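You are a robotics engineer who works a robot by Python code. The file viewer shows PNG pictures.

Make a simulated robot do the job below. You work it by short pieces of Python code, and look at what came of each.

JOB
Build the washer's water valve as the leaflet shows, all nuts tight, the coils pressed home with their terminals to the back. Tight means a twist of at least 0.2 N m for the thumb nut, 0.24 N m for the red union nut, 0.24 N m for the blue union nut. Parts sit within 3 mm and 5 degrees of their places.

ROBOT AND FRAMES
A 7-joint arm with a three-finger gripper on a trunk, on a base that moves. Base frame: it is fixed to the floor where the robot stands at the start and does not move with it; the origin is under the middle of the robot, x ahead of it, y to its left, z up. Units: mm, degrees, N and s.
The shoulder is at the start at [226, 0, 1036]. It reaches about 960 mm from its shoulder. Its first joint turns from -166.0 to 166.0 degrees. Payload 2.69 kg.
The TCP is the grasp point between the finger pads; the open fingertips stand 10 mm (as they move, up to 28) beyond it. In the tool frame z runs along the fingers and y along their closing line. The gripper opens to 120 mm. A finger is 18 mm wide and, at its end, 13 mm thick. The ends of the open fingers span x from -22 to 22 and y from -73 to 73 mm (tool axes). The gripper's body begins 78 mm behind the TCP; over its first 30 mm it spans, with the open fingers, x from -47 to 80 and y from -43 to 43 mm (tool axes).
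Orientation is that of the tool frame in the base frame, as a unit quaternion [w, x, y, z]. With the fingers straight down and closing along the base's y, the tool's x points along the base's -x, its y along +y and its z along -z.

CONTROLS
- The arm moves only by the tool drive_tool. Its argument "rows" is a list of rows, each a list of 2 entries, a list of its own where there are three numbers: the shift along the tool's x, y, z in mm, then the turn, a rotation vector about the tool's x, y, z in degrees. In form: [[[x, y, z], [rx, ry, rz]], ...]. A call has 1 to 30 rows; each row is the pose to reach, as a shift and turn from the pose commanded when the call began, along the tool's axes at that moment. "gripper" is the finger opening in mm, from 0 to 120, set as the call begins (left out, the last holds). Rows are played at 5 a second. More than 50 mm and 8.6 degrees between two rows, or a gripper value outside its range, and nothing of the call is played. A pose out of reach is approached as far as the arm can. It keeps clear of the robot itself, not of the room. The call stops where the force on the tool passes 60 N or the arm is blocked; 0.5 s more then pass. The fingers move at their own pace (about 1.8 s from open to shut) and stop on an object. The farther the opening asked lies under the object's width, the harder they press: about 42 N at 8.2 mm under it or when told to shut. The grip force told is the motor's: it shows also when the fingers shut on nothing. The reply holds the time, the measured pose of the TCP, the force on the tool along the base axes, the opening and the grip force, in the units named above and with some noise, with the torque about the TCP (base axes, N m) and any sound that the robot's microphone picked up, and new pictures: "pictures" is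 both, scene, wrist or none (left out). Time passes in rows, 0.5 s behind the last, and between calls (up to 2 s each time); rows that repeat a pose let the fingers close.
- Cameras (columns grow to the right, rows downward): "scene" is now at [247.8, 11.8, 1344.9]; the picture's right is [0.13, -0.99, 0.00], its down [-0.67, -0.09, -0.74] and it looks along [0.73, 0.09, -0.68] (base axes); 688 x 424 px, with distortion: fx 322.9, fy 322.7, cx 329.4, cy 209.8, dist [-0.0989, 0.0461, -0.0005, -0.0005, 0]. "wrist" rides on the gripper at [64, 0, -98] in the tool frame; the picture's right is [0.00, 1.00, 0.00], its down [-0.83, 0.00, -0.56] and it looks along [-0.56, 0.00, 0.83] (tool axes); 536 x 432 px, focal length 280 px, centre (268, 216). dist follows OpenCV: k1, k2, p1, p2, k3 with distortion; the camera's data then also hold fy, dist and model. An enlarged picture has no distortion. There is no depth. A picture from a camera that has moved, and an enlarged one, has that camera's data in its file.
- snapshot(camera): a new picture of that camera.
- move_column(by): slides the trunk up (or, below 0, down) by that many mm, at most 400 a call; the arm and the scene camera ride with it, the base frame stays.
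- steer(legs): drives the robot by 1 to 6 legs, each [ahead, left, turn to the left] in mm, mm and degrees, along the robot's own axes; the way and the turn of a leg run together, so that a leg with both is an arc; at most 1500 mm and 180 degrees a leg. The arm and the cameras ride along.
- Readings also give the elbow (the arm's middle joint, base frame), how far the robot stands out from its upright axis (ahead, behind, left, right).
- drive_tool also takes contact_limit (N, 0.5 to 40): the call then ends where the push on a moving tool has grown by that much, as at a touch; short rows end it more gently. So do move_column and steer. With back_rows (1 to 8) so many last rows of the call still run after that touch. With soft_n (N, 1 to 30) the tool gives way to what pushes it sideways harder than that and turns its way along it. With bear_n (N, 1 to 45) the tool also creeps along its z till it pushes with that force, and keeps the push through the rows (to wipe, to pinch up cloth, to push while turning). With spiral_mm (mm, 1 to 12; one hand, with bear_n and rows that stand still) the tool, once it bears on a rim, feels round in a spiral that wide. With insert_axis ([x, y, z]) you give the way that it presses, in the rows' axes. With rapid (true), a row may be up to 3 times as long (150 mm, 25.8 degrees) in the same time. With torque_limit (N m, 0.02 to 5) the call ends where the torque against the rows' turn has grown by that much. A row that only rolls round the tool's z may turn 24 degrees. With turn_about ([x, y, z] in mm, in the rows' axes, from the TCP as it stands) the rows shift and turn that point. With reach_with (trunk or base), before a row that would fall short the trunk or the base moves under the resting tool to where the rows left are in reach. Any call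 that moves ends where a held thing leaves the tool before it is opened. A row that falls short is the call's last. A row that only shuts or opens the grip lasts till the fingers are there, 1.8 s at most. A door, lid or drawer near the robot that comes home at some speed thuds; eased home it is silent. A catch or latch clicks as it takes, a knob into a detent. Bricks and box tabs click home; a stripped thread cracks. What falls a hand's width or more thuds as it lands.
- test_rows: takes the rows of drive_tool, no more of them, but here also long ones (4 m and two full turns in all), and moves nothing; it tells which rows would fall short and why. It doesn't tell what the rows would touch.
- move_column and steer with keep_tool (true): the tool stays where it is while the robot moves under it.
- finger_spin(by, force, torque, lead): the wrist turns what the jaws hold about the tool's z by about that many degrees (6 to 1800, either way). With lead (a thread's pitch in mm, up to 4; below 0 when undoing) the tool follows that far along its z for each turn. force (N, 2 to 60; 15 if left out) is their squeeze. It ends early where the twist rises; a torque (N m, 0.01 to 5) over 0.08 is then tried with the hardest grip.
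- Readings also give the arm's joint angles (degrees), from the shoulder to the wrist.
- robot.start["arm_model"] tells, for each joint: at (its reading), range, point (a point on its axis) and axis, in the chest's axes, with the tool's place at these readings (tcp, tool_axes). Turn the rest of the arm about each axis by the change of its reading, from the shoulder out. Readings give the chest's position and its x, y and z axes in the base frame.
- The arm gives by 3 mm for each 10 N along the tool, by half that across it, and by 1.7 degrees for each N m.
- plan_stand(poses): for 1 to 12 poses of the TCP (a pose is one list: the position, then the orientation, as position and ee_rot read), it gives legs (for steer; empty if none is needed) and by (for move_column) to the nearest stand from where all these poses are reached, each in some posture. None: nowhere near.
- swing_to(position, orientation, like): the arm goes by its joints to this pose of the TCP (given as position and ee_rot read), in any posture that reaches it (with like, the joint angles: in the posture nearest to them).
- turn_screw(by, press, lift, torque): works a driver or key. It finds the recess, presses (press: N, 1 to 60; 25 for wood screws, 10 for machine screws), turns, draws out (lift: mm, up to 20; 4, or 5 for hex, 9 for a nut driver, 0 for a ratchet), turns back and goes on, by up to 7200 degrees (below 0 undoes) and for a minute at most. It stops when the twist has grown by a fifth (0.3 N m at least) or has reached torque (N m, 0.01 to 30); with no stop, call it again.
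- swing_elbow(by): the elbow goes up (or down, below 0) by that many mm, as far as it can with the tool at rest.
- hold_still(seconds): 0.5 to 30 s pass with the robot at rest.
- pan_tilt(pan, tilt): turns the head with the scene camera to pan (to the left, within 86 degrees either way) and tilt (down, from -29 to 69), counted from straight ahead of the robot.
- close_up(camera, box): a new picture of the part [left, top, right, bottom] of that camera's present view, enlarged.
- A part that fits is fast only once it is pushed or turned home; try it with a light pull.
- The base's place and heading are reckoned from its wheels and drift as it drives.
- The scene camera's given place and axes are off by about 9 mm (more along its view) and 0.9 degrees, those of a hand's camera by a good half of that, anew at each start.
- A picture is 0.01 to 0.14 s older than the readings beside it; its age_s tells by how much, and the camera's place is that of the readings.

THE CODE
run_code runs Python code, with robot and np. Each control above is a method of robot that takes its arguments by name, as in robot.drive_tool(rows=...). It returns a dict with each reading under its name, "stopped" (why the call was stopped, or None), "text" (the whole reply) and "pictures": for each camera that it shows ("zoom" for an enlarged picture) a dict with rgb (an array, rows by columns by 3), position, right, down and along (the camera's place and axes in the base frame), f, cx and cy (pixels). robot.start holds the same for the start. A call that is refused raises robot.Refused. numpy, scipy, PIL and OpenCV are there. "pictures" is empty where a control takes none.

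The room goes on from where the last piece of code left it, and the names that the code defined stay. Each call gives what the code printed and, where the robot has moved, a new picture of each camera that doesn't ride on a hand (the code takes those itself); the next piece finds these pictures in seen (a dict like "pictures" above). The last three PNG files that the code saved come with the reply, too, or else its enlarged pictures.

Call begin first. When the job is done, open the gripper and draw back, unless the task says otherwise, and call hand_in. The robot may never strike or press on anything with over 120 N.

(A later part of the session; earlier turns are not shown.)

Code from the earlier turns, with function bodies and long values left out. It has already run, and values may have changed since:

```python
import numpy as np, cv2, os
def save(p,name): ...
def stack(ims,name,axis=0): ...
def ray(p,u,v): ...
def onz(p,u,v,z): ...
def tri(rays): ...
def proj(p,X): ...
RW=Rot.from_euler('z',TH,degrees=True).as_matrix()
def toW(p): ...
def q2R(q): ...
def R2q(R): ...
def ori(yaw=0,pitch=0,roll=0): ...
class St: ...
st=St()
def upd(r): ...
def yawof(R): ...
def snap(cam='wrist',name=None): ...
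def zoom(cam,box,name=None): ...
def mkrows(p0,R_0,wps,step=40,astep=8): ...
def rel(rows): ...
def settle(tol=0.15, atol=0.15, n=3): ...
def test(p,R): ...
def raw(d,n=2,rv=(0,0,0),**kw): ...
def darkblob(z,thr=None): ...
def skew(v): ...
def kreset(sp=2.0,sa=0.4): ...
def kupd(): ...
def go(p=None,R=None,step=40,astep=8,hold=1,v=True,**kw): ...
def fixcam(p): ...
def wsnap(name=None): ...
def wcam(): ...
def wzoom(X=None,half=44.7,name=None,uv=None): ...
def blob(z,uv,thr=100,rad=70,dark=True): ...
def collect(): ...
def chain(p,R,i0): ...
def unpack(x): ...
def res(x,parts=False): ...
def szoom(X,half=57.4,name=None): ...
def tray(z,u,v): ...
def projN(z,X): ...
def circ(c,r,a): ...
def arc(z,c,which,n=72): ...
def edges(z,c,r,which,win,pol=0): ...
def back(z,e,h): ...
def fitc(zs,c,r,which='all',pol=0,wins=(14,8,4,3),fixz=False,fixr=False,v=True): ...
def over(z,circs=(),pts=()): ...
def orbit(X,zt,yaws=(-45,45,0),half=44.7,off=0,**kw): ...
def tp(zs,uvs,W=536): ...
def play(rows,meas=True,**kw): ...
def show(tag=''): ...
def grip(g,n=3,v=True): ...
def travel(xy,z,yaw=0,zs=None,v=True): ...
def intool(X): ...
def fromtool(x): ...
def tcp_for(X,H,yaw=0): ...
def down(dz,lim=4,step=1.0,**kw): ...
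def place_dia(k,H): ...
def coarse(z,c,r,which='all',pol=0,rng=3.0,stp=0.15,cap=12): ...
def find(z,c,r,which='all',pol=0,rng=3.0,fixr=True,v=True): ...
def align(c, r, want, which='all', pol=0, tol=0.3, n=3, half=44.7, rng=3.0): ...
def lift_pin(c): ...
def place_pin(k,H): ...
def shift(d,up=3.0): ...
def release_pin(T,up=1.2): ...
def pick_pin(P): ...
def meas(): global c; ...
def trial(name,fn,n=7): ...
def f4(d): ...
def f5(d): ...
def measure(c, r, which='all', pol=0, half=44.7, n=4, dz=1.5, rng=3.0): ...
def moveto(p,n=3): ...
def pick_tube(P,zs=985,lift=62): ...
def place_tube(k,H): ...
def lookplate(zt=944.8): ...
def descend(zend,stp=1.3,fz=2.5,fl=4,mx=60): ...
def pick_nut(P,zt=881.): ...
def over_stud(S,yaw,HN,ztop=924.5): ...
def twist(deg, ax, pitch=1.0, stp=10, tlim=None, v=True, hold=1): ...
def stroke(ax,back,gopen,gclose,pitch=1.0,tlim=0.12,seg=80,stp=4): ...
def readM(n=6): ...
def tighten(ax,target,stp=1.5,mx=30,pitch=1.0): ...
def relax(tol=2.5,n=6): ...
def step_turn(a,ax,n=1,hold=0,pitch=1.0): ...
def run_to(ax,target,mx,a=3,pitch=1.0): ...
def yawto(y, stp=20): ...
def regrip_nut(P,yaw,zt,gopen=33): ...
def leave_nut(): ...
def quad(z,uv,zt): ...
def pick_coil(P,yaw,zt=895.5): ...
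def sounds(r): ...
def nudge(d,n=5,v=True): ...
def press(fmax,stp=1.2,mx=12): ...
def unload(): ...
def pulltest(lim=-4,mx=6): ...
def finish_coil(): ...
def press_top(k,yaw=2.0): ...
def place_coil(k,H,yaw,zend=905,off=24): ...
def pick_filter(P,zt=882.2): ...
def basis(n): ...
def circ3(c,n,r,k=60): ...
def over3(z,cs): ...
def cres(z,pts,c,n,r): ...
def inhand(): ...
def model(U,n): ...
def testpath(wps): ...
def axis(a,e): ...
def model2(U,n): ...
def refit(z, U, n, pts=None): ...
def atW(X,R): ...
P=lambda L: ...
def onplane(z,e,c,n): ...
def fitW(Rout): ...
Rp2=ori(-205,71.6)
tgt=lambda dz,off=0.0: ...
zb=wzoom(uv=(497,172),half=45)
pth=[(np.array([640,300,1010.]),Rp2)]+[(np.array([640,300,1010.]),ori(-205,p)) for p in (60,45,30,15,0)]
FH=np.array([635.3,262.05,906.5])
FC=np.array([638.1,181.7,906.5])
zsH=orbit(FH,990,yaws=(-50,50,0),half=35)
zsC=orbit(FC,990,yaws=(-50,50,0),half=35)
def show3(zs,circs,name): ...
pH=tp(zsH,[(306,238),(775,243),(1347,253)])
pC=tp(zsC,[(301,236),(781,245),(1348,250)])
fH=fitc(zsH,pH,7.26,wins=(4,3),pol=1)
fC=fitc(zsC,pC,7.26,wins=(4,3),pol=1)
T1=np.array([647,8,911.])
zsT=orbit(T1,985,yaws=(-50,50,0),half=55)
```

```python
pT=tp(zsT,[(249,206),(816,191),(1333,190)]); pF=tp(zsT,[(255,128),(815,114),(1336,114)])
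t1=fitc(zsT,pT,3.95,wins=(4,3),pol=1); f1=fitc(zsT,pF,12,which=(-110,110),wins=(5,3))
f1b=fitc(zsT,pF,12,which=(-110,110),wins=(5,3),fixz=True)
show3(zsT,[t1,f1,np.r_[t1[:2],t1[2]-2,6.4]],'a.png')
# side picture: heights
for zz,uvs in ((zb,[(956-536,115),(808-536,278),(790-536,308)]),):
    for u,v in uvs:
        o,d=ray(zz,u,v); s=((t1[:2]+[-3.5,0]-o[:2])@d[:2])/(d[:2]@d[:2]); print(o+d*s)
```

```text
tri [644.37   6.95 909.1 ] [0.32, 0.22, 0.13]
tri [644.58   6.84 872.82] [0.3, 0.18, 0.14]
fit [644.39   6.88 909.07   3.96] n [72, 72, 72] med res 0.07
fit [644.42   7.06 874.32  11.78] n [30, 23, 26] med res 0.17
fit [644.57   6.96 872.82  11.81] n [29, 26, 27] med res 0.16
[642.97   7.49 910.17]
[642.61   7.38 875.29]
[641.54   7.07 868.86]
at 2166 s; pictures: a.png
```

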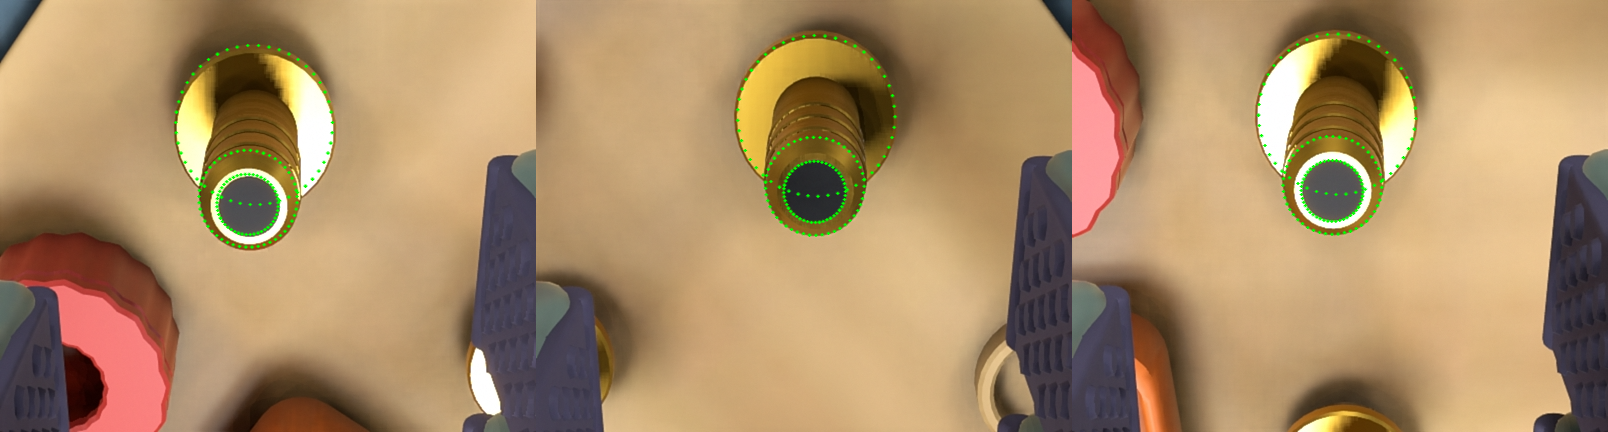

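```python
grip(26,v=False)
go([t1[0],t1[1],955],0,step=10,v=False,hold=2)
m,z,c=measure(np.r_[t1[:2],909.3,3.96],3.96,pol=1,half=40)
H0=np.array([-0.4,0.7,0])
g=tcp_for([m[0],m[1],916.5],H0,0)
go([g[0],g[1],940],0,step=6,v=False,hold=1)
go(g,0,step=5,hold=2,contact_limit=5)
z1=wzoom([m[0],m[1],893],70)
grip(16,v=False); grip(8.5); F=nudge([0,0,0])
z2=wzoom([m[0],m[1],893],70)
stack([over(z,[c]),z1['rgb'],z2['rgb']],'a.png',1)
```

```text
measure [643.9    7.27 909.3    3.96] sd [0.13 0.03]
go c [643.49   6.62 916.46] p [643.5   7.1 916.1] yaw -0.2 tilt [-0.2  0.1] F m[-0.4  0.2  0.1] M [ 0.01 -0.02  0.01] gap 25.6 gf 0.1 | 
grip c [643.49   6.62 916.46] p [643.5   7.1 916. ] yaw -0.2 tilt [-0.2  0.1] F m[-0.2 -0.1 -0.4] M [-0.03  0.02 -0.01] gap 11.4 gf 18.2 | 
nudge c [643.49   6.62 916.46] p [643.5   7.1 916. ] Fm [-0.1  0.4 -0.2] M [ 0.02 -0.    0.04] gap 11.4
at 2178 s; pictures: scene, a.png
```

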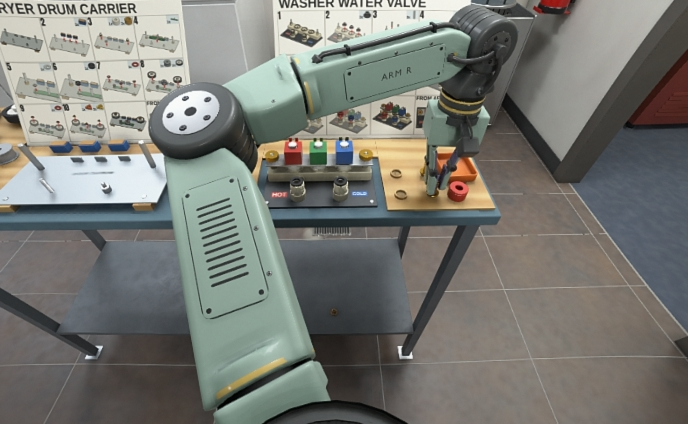

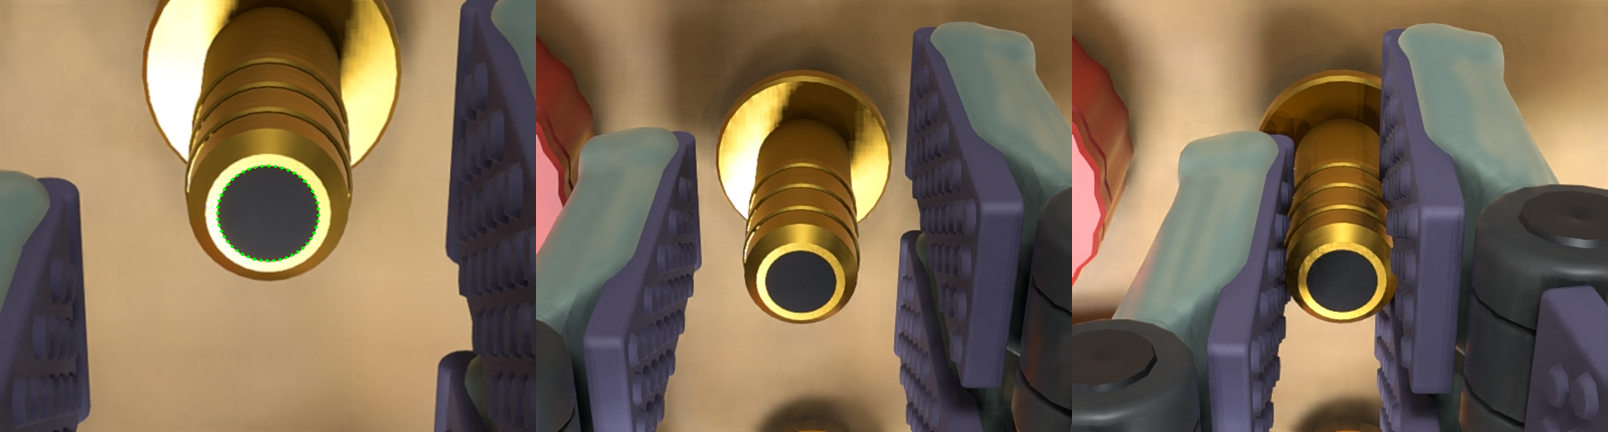

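```python
zT0=st.cp[2]
hTop=intool([m[0],m[1],909.3]); hFl=intool([m[0],m[1],874.3]); print(hTop,hFl)
nudge([0,0,2]); nudge([0,0,3]); nudge([0,0,4])
go(st.cp+[0,0,30],0,step=8,v=False); go([st.cp[0],st.cp[1],1010],0,step=20,hold=3)
z2=wzoom(fromtool([0,0,24]),70)
a=find(z2,fromtool(hTop),3.96,pol=1,fixr=False); b=find(z2,fromtool(hFl),11.9,which=(-50,15),pol=0)
print(intool(a[:3]),intool(b[:3]))
st.S=snap('scene'); s=szoom(fromtool([0,0,35]),28)
zc=wzoom([m[0],m[1],871],25)
stack([over(z2,[a,b]),s['rgb'],zc['rgb']],'a.png',1)
```

```text
[-0.41  0.65  7.16] [-0.42  0.65 42.16]
nudge c [643.49   6.62 918.46] p [644.    5.9 918.6] Fm [-0.4 -0.4 -0.2] M [ 0.   -0.01  0.01] gap 11.4 
nudge c [643.49   6.62 921.46] p [642.9   7.3 921.7] Fm [-0.1 -0.4 -0. ] M [-0.04 -0.01 -0.01] gap 11.4 
nudge c [643.49   6.62 925.46] p [643.    6.9 925. ] Fm [ 0.1  0.3 -0.5] M [-0.01 -0.   -0.01] gap 11.4 
go c [ 643.43    6.58 1010.1 ] p [ 643.1    5.4 1011.1] yaw -0.2 tilt [-0.2  0.1] F m[0.2 0.1 0.3] M [0.   0.05 0.  ] gap 11.0 gf 17.7 | 
fit [ 643.81    7.59 1002.95    3.98] n [72] med res 0.00
fit [644.08   4.76 967.95  11.9 ] n [26] med res 0.15
[-0.38  1.01  7.16] [-0.65 -1.82 42.16]
at 2187 s; pictures: scene, a.png
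```

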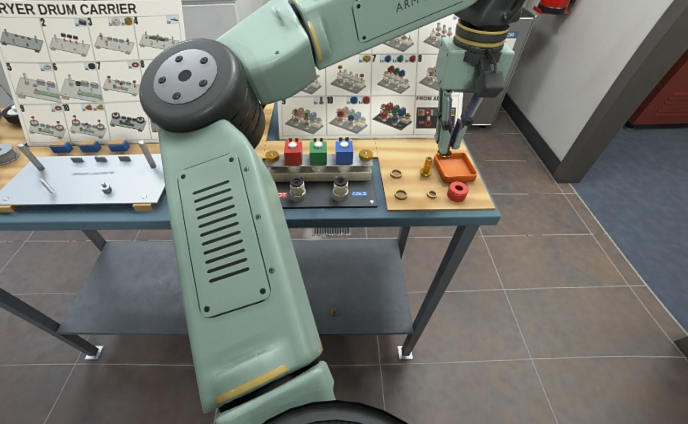

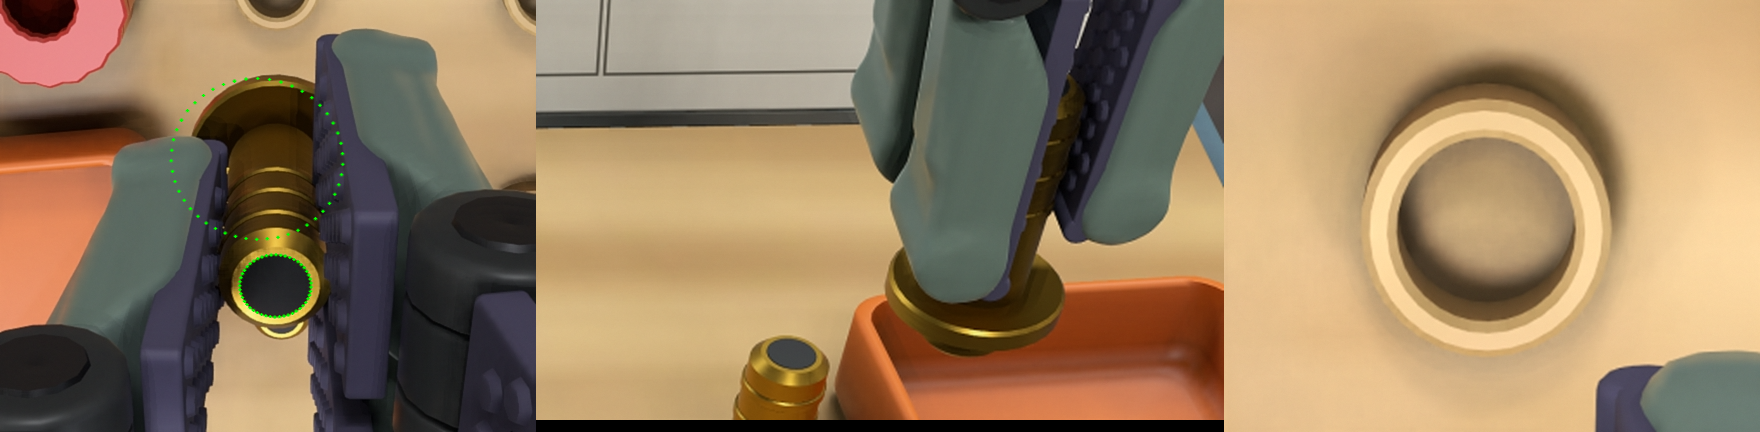

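```python
z3=wzoom(fromtool([6,0,42]),35)
im=cv2.resize(np.clip((z3['rgb']/255.)**0.6*255,0,255).astype(np.uint8),None,fx=1,fy=1)
res=[]
for w_ in ((-25,60),(-60,25)):
    b=fitc([z3],fromtool(hFl+[0,0.3,2.3]),12,which=w_,pol=1,wins=(10,6,3),fixz=True,fixr=True); print(intool(b[:3])); res.append(b)
z3b=dict(z3); z3b['rgb']=im
stack([over(z3b,[res[0]]),over(z3b,[res[1]])],'a.png',1)
```

```text
fit [644.37   7.26 965.65  12.  ] n [36] med res 0.03
[-0.94  0.68 44.46]
fit [644.37   7.43 965.65  12.  ] n [23] med res 0.03
[-0.94  0.84 44.46]
at 2187 s; pictures: a.png
```

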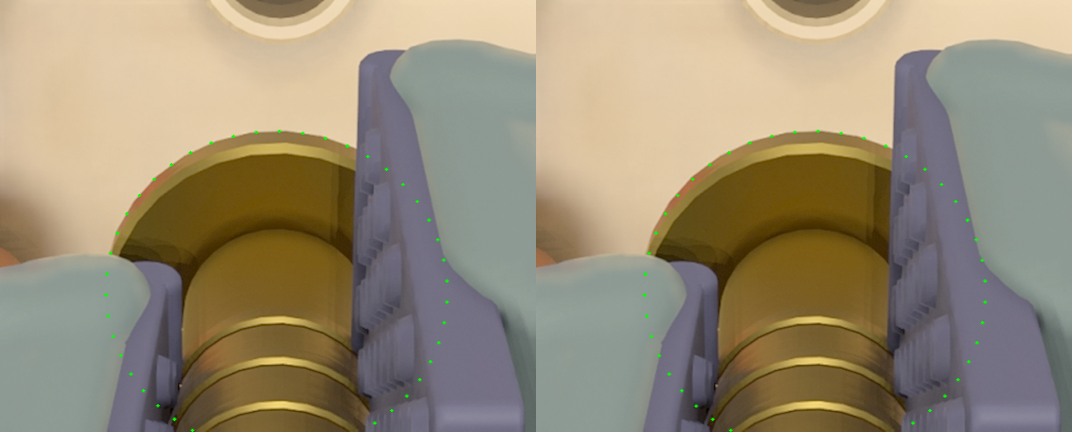

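```python
hS=np.array([-0.6,0.8,50.5]); hU_=np.array([-0.6,0.8,45.2])
g=tcp_for(np.r_[fH[:2],0],hS,0)
go([g[0],g[1],1012],0,step=30,hold=3)
m,z,c=measure(np.r_[fH[:2],906.6,7.28],7.28,pol=1,half=32,n=5)
c2=find(z,[c[0],c[1],906.0],12.1,which=(100,260),pol=1) if False else c
z3=wzoom(fromtool([6,0,42]),35); b=fitc([z3],fromtool([-0.9,0.7,44.46]),12,which=(-25,60),pol=1,wins=(6,3),fixz=True,fixr=True); print(intool(b[:3]))
stack([over(z,[c]),over(z3,[b])],'a.png',1); mH=m
```

```text
go c [ 638.38  261.84 1011.87] p [ 637.8  262.2 1011.2] yaw -0.2 tilt [-0.1 -0. ] F m[ 0.1  0.  -1. ] M [-0.03 -0.    0.  ] gap 11.0 gf 17.8 | 
measure [639.05 262.51 906.6    7.28] sd [0.1  0.02]
fit [639.29 262.54 961.41  12.  ] n [27] med res 0.03
[-0.92  0.7  44.46]
at 2192 s; pictures: scene, a.png
```

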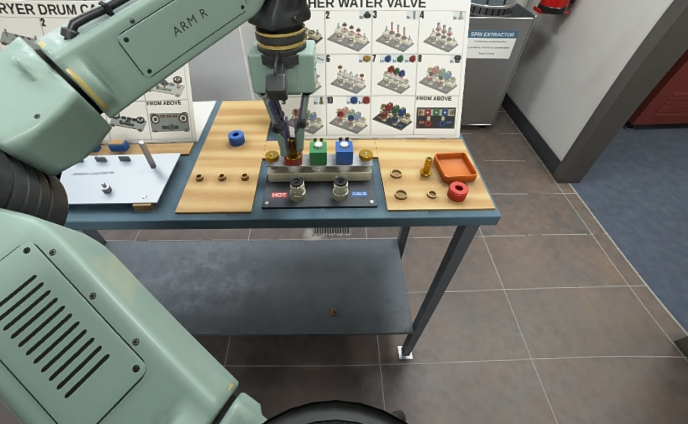

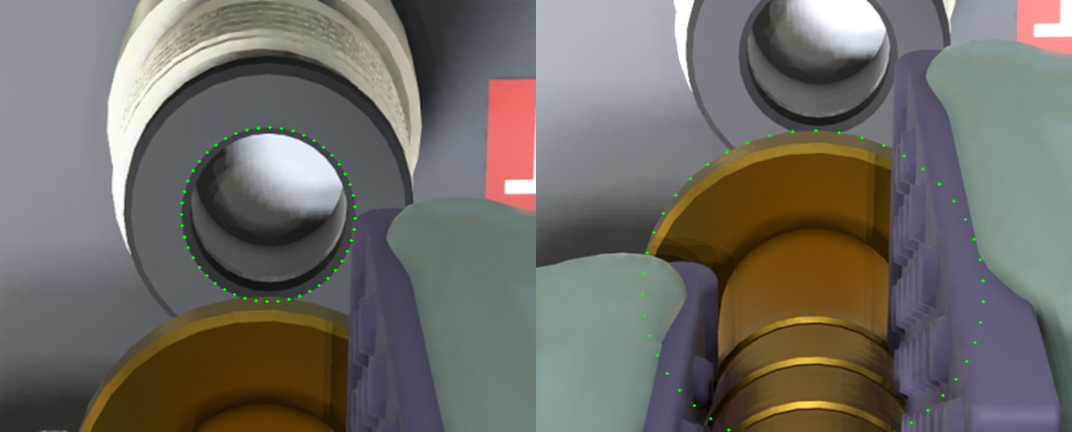

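```python
g=tcp_for([mH[0],mH[1],906.6+5],hS,0); print(g)
go(g,0,step=7,hold=2)
F=descend(948.5,stp=1.2,fz=2.5,fl=3)
print('flange underside',fromtool(hU_))
z3=wzoom(fromtool([4,0,45]),45); st.S=snap('scene'); s=szoom(fromtool([0,0,45]),28)
stack([z3['rgb'],s['rgb']],'a.png',1)
```

```text
[638.45 261.71 962.1 ]
go c [638.35 261.85 962.06] p [637.7 262.8 961.8] yaw -0.1 tilt [-0.2 -0. ] F m[-0.2  0.2 -0.7] M [-0.01 -0.    0.01] gap 11.0 gf 17.7 | 
960.9:[ 0.1 -0.4 -0.3] 959.7:[ 0.1  0.1 -0.2] 958.5:[-0.1 -0.3 -0.6] 957.3:[ 0.  -0.1 -0.5] 956.1:[ 0.1  0.2 -0.1] 954.9:[-0.1 -0.3 -0.4] 953.7:[ 0.1  0.  -0.2] 952.5:[-0.  -0.3 -0.4] 951.3:[-0.2 -0.2 -0.2] 950.1:[ 0.4 -0.  -0.4] 948.9:[ 0.  -0.3  0.6] 947.7:[0.3 0.  2.7] M [0.03 0.02 0.  ]
flange underside [638.94 262.65 902.46]
at 2212 s; pictures: scene, a.png
```

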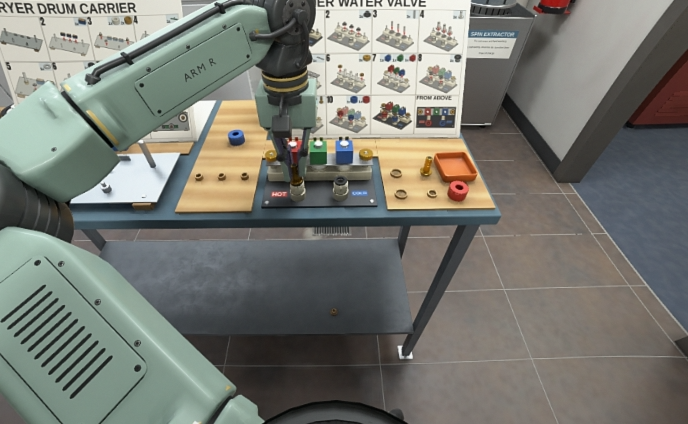

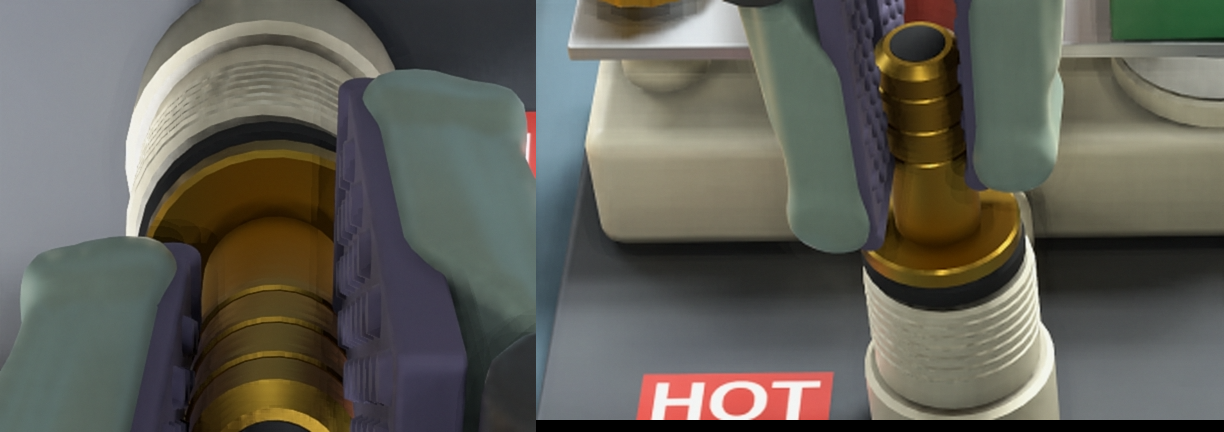

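```python
nudge([0,0,1.2]); nudge([-0.15,-0.5,0]); nudge([0,0,-0.4])
grip(24); print(sounds(st.r))
go(st.cp+[0,0,26],0,step=6,v=False); go([st.cp[0],st.cp[1],1010],0,step=15,v=False)
grip(40,v=False)
zsH=orbit([638.8,262.2,925],1005,yaws=(-50,50,0),half=50)
tH=fitc(zsH,[638.8,262.2,942],3.96,pol=1,wins=(14,8,4,3)); 
show3(zsH,[tH,np.r_[tH[:2],tH[2]-36,12],np.r_[tH[:2],tH[2]-60,15]],'a.png')
```

```text
nudge c [638.35 261.85 948.86] p [638.  261.7 948.7] Fm [ 0.1 -0.1  2.4] M [-0.01  0.02  0.01] gap 11.0 
nudge c [638.2  261.35 948.86] p [638.5 261.9 948.6] Fm [-0.1 -0.5  0.3] M [ 0.   -0.01 -0.02] gap 11.0 
nudge c [638.2  261.35 948.46] p [638.6 261.9 948.6] Fm [-0.1 -0.   0.2] M [ 0.03  0.02 -0.02] gap 11.0 
grip c [638.2  261.35 948.46] p [638.  260.2 947.6] yaw -0.2 tilt [-0.1 -0. ] F m[0.1 0.1 0. ] M [-0.04  0.03  0.03] gap 24.2 gf 0.1 | 
[]
fit [639.55 261.89 941.17   4.  ] n [72, 72, 72] med res 0.12
at 2230 s; pictures: scene, a.png
```

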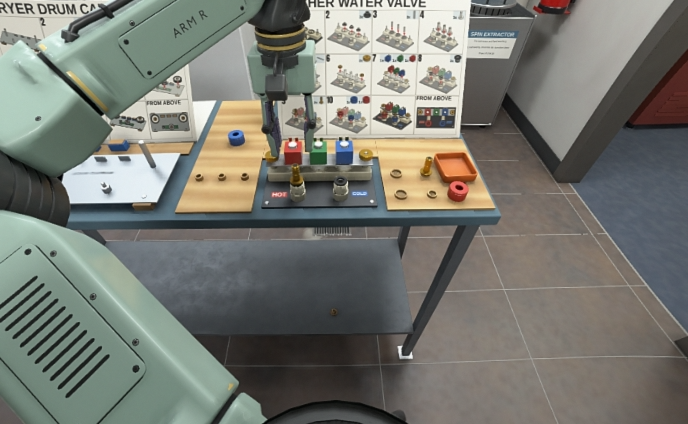

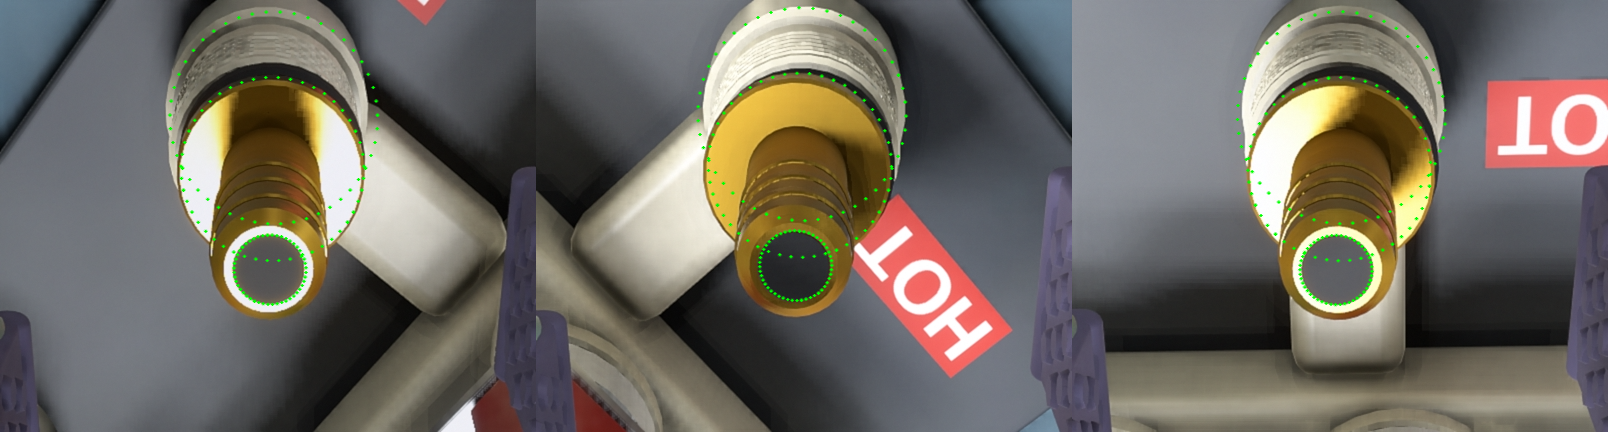

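```python
T2=np.array([703.4,8.6,909.3])
travel(T2[:2],985,0,zs=1005)
zsT=orbit(T2,975,yaws=(-40,40,0),half=50)
t2=fitc(zsT,T2,3.96,pol=1,wins=(20,10,4,3))
show3(zsT,[t2,np.r_[t2[:2],t2[2]-35,12]],'a.png')
```

```text
go c [703.56   8.67 985.05] p [704.4   9.1 985.3] yaw 0.1 tilt [0.1 0. ] F m[ 0.1 -0.  -0.2] M [0. 0. 0.] gap 40.3 gf 0.1 | 
fit [703.69   8.94 908.82   3.98] n [72, 72, 35] med res 0.06
at 2239 s; pictures: scene, a.png
```

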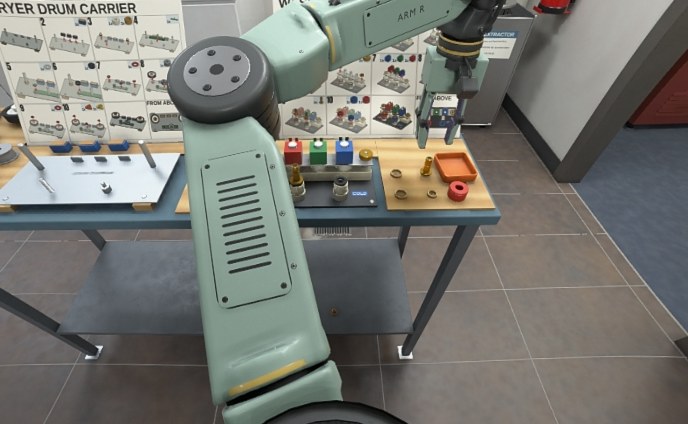

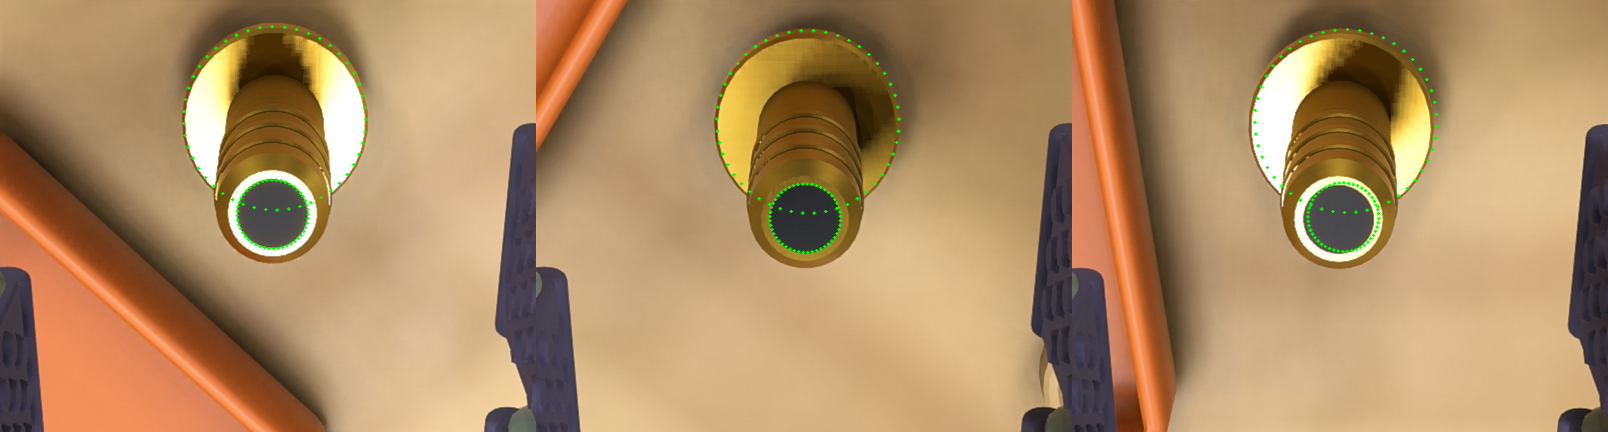

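```python
grip(26,v=False)
go([t2[0],t2[1],955],0,step=10,v=False,hold=2)
m,z,c=measure(np.r_[t2[:2],909.1,3.96],3.96,pol=1,half=40)
g=tcp_for([m[0],m[1],916.5],H0,0)
go([g[0],g[1],940],0,step=6,v=False,hold=1)
r=go(g,0,step=5,hold=2,contact_limit=5)
assert not r['stopped']
grip(16,v=False); grip(8.5); F=nudge([0,0,0])
assert 10<st.gap<12.5
hTop=intool([m[0],m[1],909.1])
nudge([0,0,2]); nudge([0,0,3]); nudge([0,0,4])
go(st.cp+[0,0,30],0,step=8,v=False); go([st.cp[0],st.cp[1],1012],0,step=20,hold=3)
z2=wzoom(fromtool([0,0,24]),70)
a=find(z2,fromtool(hTop),3.96,pol=1,fixr=False)
z3=wzoom(fromtool([6,0,42]),35); b=fitc([z3],fromtool([-0.9,0.7,44.46]),12,which=(-25,60),pol=1,wins=(10,6,3),fixz=True,fixr=True); print(intool(a[:3]),intool(b[:3]))
stack([over(z,[c]),over(z2,[a]),over(z3,[b])],'a.png',1)
```

```text
measure [703.6    8.71 909.1    3.96] sd [0.24 0.04]
go c [703.14   8.04 916.44] p [702.5   8.3 915.9] yaw 0.1 tilt [0.1 0. ] F m[ 0.2 -0.3  0.4] M [ 0.02 -0.    0.  ] gap 26.4 gf 0.0 | 
grip c [703.14   8.04 916.44] p [702.6   8.4 915.8] yaw 0.1 tilt [0.1 0. ] F m[-0.2  0.1  0.3] M [-0.03  0.05  0.06] gap 11.8 gf 8.6 | 
nudge c [703.14   8.04 916.44] p [702.6   8.4 915.8] Fm [ 0.1 -0.1 -0. ] M [-0.02 -0.07  0.01] gap 11.8 
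nudge c [703.14   8.04 918.44] p [703.    8.5 918.4] Fm [-0.  -0.2 -0.3] M [-0.03  0.01 -0.02] gap 11.8 
nudge c [703.14   8.04 921.44] p [703.4   7.4 921.1] Fm [-0.3 -0.4 -0.6] M [ 0.01 -0.02  0.04] gap 11.8 
nudge c [703.14   8.04 925.44] p [703.    7.7 924.8] Fm [-0.1 -0.1 -0.3] M [-0.04  0.03  0.03] gap 11.8 
go c [ 703.05    7.95 1012.03] p [ 703.     6.2 1012.3] yaw 0.1 tilt [0.1 0. ] F m[ 0.3 -0.2  0.1] M [-0.01  0.01  0.  ] gap 11.8 gf 8.5 | 
fit [ 703.72    8.95 1004.69    3.99] n [72] med res 0.01
fit [703.96   8.6  967.57  12.  ] n [36] med res 0.03
[-0.67  1.    7.34] [-0.91  0.64 44.46]
at 2259 s; pictures: scene, a.png
```

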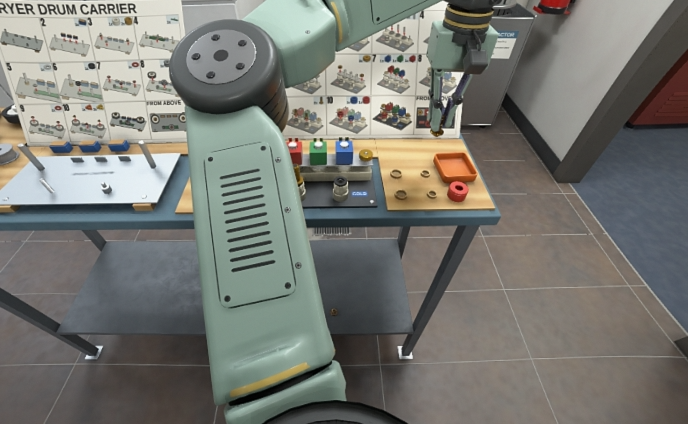

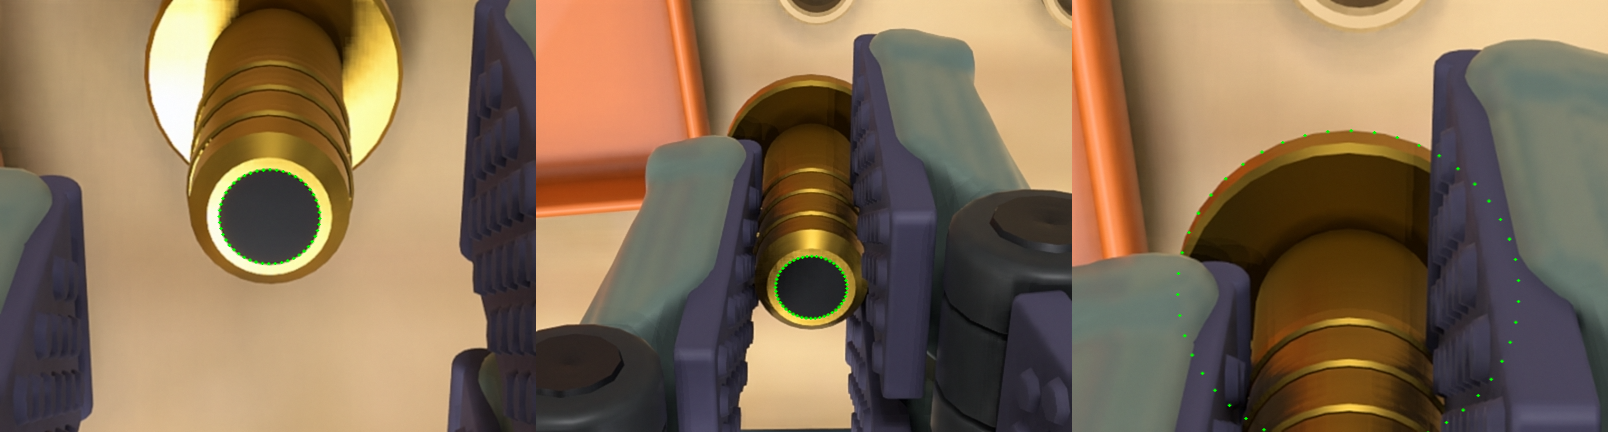

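```python
grip(5.0)
g=tcp_for(np.r_[fC[:2],0],hS,0)
go([650,60,1015],0,step=25,v=False,hold=0)
go([g[0],g[1],1012],0,step=25,hold=3)
m,z,c=measure(np.r_[fC[:2],906.3,7.28],7.28,pol=1,half=32,n=5)
z3=wzoom(fromtool([6,0,42]),35); b=fitc([z3],fromtool([-0.9,0.7,44.46]),12,which=(-25,60),pol=1,wins=(6,3),fixz=True,fixr=True); print(intool(b[:3]))
stack([over(z,[c]),over(z3,[b])],'a.png',1); mC=m
```

```text
grip c [ 703.05    7.95 1012.03] p [ 703.1    6.2 1012. ] yaw 0.1 tilt [0.1 0. ] F m[ 0.1 -0.  -0.4] M [-0.    0.01 -0.02] gap 11.8 gf 23.1 | 
go c [ 640.39  181.51 1012.05] p [ 639.7  181.3 1012.4] yaw 0.1 tilt [0.1 0. ] F m[ 0.1  0.1 -0.4] M [-0.03  0.01 -0.03] gap 11.8 gf 23.1 | 
measure [639.93 182.3  906.3    7.28] sd [0.05 0.07]
fit [641.35 182.24 961.59  12.  ] n [30] med res 0.02
[-0.95  0.73 44.46]
at 2266 s; pictures: scene, a.png
```

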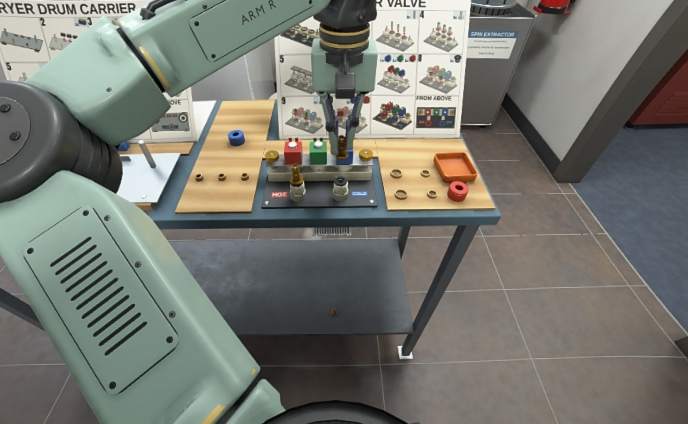

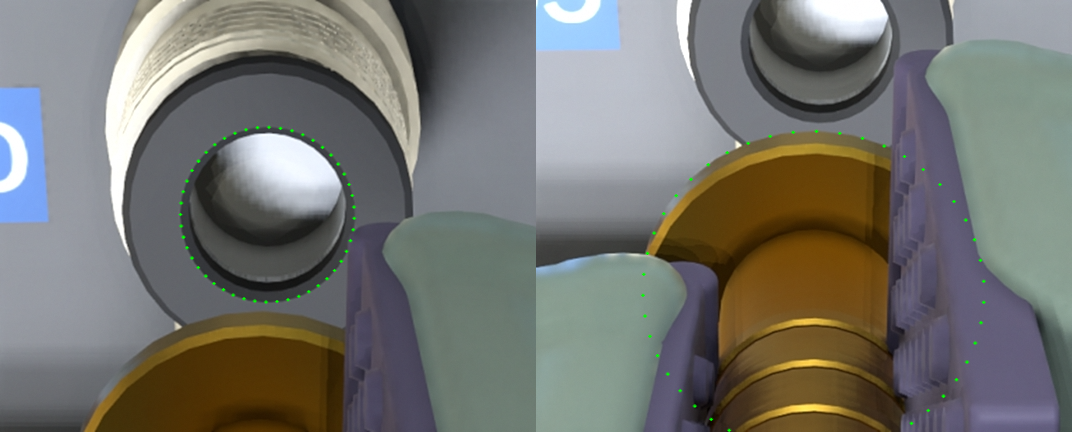

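```python
g=tcp_for([mC[0]+0.25,mC[1],906.3+5],hS,0); print(g)
go(g,0,step=7,hold=2)
F=descend(947.0,stp=1.2,fz=2.0,fl=3)
z3=wzoom(fromtool([4,0,45]),45); st.S=snap('scene'); s=szoom(fromtool([0,0,45]),28)
stack([z3['rgb'],s['rgb']],'a.png',1)
```

```text
[639.58 181.5  961.8 ]
go c [639.56 181.5  961.7 ] p [639.4 181.5 961. ] yaw 0.1 tilt [0.1 0. ] F m[-0.3  0.3 -0.4] M [0.02 0.04 0.01] gap 11.8 gf 23.1 | 
960.5:[ 0.3  0.1 -0.4] 959.3:[-0.1 -0.3 -0.1] 958.1:[-0.2 -0.2 -0.6] 956.9:[-0.2 -0.1 -0.3] 955.7:[ 0.2 -0.1 -0.4] 954.5:[-0.   0.1 -0.3] 953.3:[ 0.  -0.1 -0.4] 952.1:[ 0.2  0.1 -0.3] 950.9:[ 0.1 -0.1 -0.4] 949.7:[ 0.2 -0.1 -0.4] 948.5:[ 0.4 -0.   1.2] 947.3:[ 0.3 -0.1  4.7] M [0.01 0.03 0.03]
at 2286 s; pictures: scene, a.png
```

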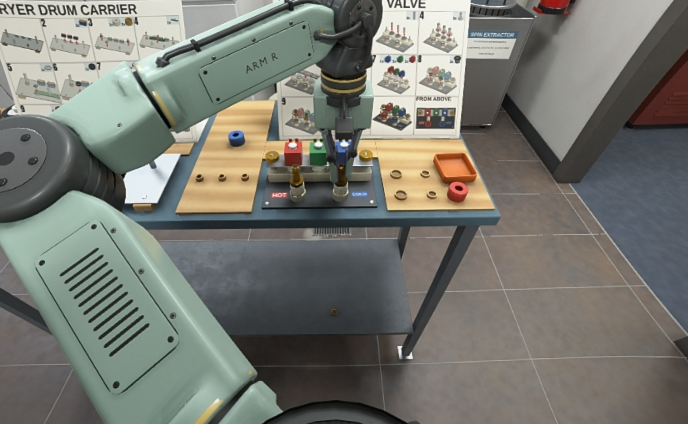

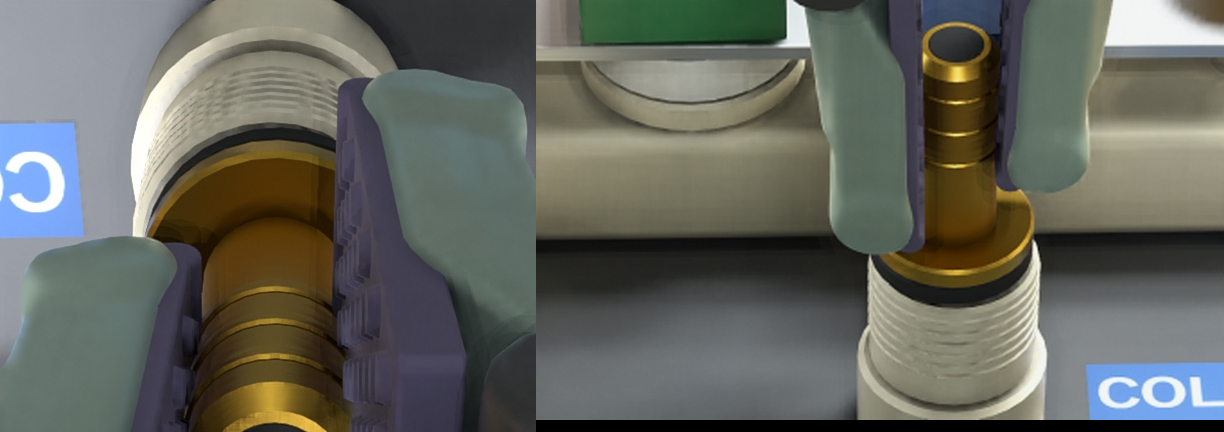

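```python
nudge([0,0,1.2])
grip(24); print(sounds(st.r))
go(st.cp+[0,0,26],0,step=6,v=False); go([st.cp[0],st.cp[1],1010],0,step=15,v=False)
grip(50,v=False)
zsC=orbit([640.5,182.2,925],1005,yaws=(-50,50,0),half=50)
tC=fitc(zsC,[640.5,182.2,941],3.96,pol=1,wins=(14,8,4,3)); 
show3(zsC,[tC,np.r_[tC[:2],tC[2]-36,12],np.r_[tC[:2],tC[2]-60,15]],'a.png')
NR=np.array([645,-44,887.])
travel(NR[:2],970,0,zs=1005)
zsN=orbit(NR,965,yaws=(-50,50,0),half=55)
show3(zsN,[np.r_[NR,7.5],np.r_[NR,17]],'b.png')
```

```text
nudge c [639.56 181.5  948.5 ] p [640.4 181.2 949. ] Fm [ 0.6 -0.1  2.7] M [0.01 0.01 0.  ] gap 11.2 
grip c [639.56 181.5  948.5 ] p [639.4 180.7 949.1] yaw 0.1 tilt [0.1 0.1] F m[0.2 0.1 0.3] M [ 0.02 -0.02 -0.02] gap 24.2 gf 0.2 | 
[]
fit [640.54 182.54 942.61   3.96] n [72, 36, 72] med res 0.03
go c [645.02 -43.97 969.82] p [645.  -43.7 968.7] yaw 0.2 tilt [0. 0.] F m[-0.1 -0.1 -0.3] M [0.03 0.01 0.02] gap 50.6 gf 0.0 |
at 2310 s; pictures: scene, a.png, b.png
```

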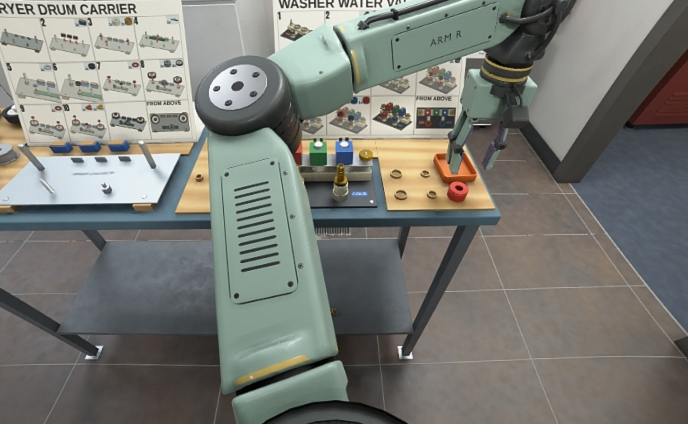

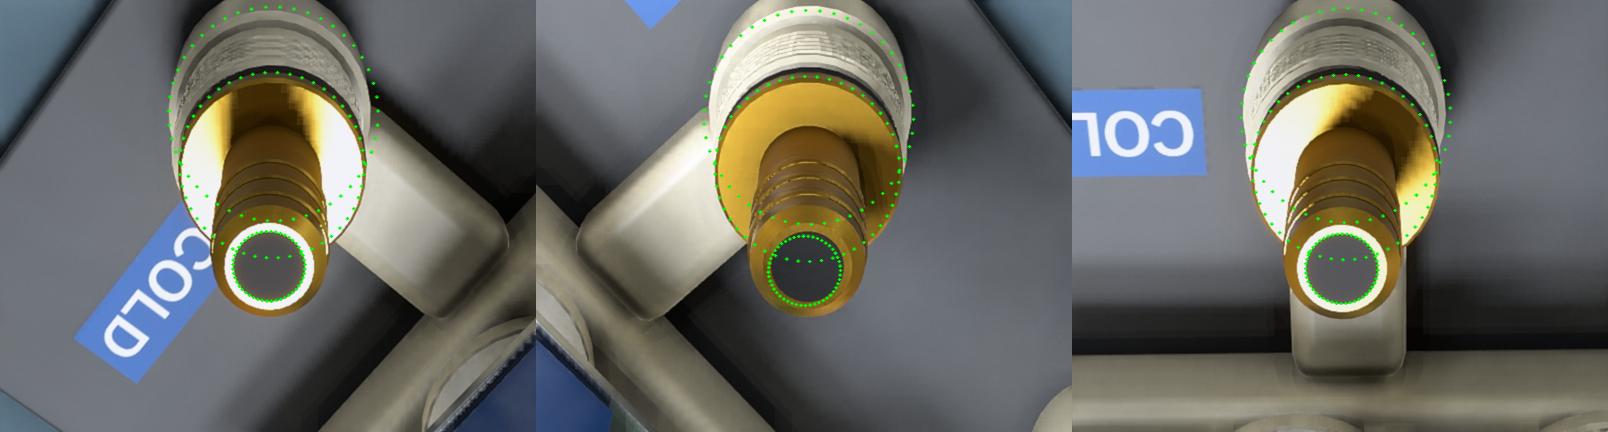

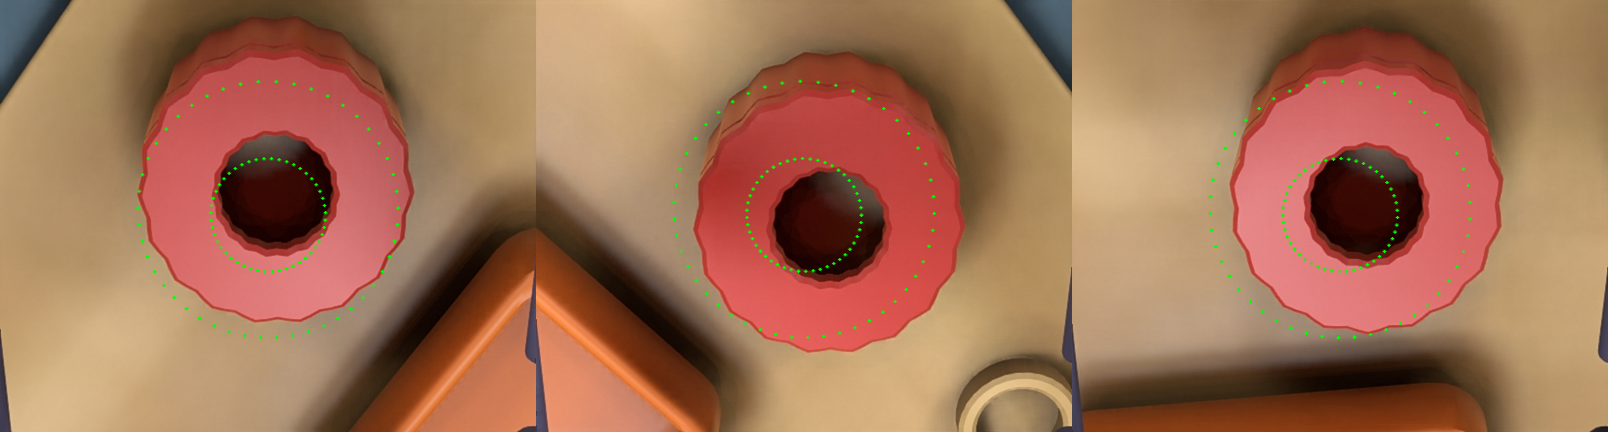

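```python
pN=tp(zsN,[(276,191),(830,226),(1367,203)])
n1=fitc(zsN,pN,8.0,pol=1,wins=(6,4,3)); n2=fitc(zsN,n1[:3],17.6,which='far',wins=(6,4,3),fixz=True); n3=fitc(zsN,n1[:3],7.3,pol=1,which=(-120,120),wins=(3,3),fixz=True)
show3(zsN,[n1,n2,np.r_[n1[:2],865.5,17.6]],'a.png')
st.S=snap('scene'); s=szoom(np.r_[tC[:2],895],16,'b.png')
q=wzoom(n1[:3],25,'c.png')
```

```text
tri [643.37 -40.69 886.87] [0.32, 0.19, 0.23]
fit [643.22 -40.68 886.84   7.4 ] n [62, 63, 59] med res 0.18
fit [643.38 -40.73 886.84  17.62] n [31, 35, 33] med res 0.18
fit [643.26 -40.67 886.84   7.29] n [35, 28, 29] med res 0.13
at 2310 s; pictures: a.png, b.png, c.png
```

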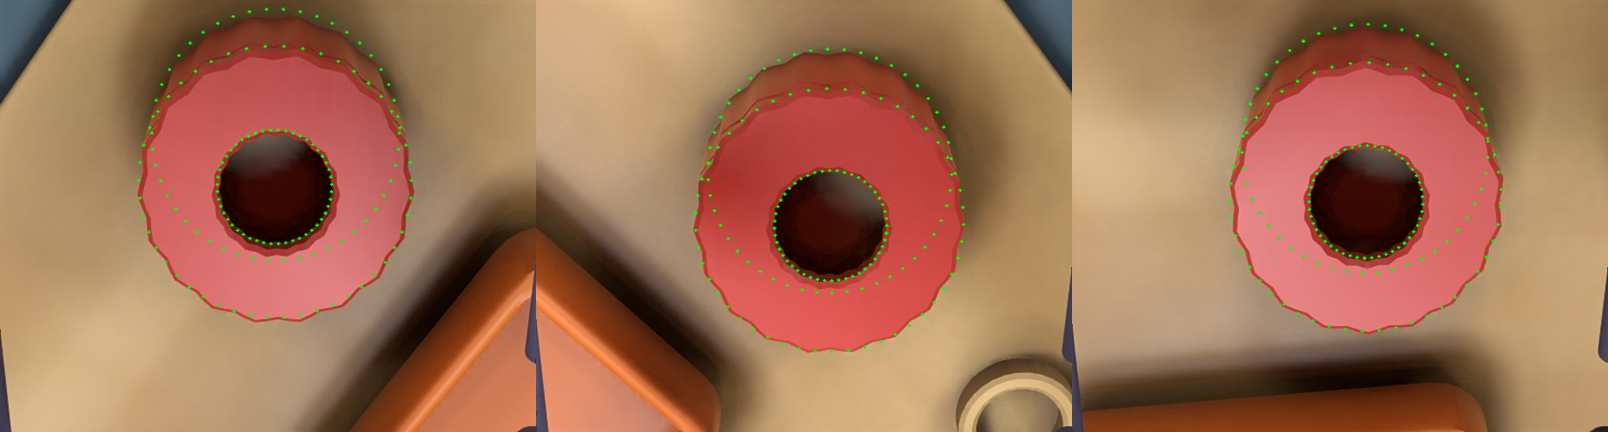

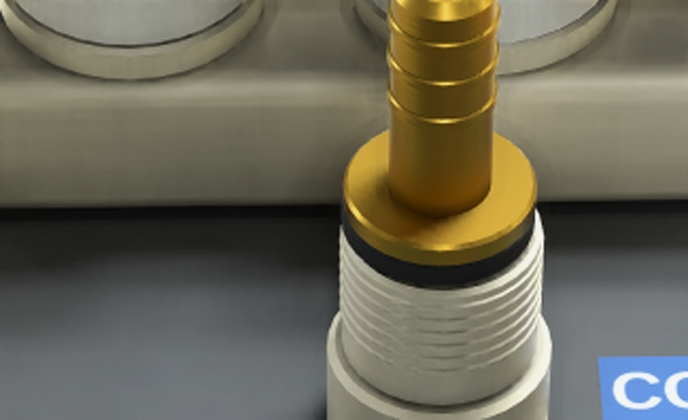

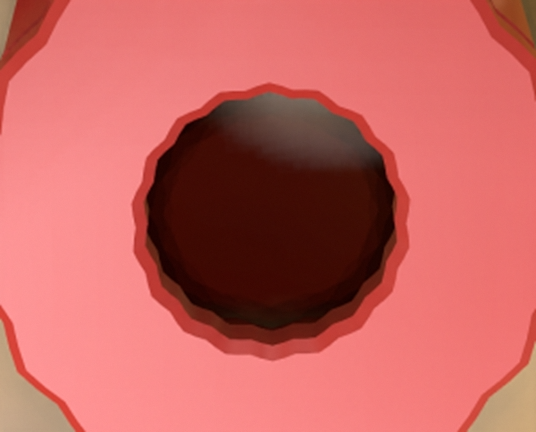

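```python
grip(45,v=False)
go([n1[0],n1[1],935],12,step=10,v=False,hold=2)
m,z,c=measure(np.r_[n1[:2],886.8,17.6],17.6,which='far',pol=0,half=70)
g=tcp_for([m[0],m[1],898.5],H0,12)
go([g[0],g[1],918],12,step=6,v=False,hold=1)
z0=wzoom([m[0],m[1],887],100)
r=go(g,12,step=4,hold=2,contact_limit=4)
z1=wzoom([m[0],m[1],887],100)
stack([over(z,[c]),z0['rgb'],z1['rgb']],'a.png',1); print(r['stopped'])
```

```text
measure [643.25 -40.34 886.8   17.6 ] sd [0.12 0.12]
go c [643.02 -40.94 898.47] p [643.3 -39.4 898.2] yaw 11.9 tilt [-0.1 -0. ] F m[ 0.  -0.1 -0. ] M [-0.02 -0.02 -0.01] gap 45.0 gf 0.0 | 
None
at 2318 s; pictures: scene, a.png
```

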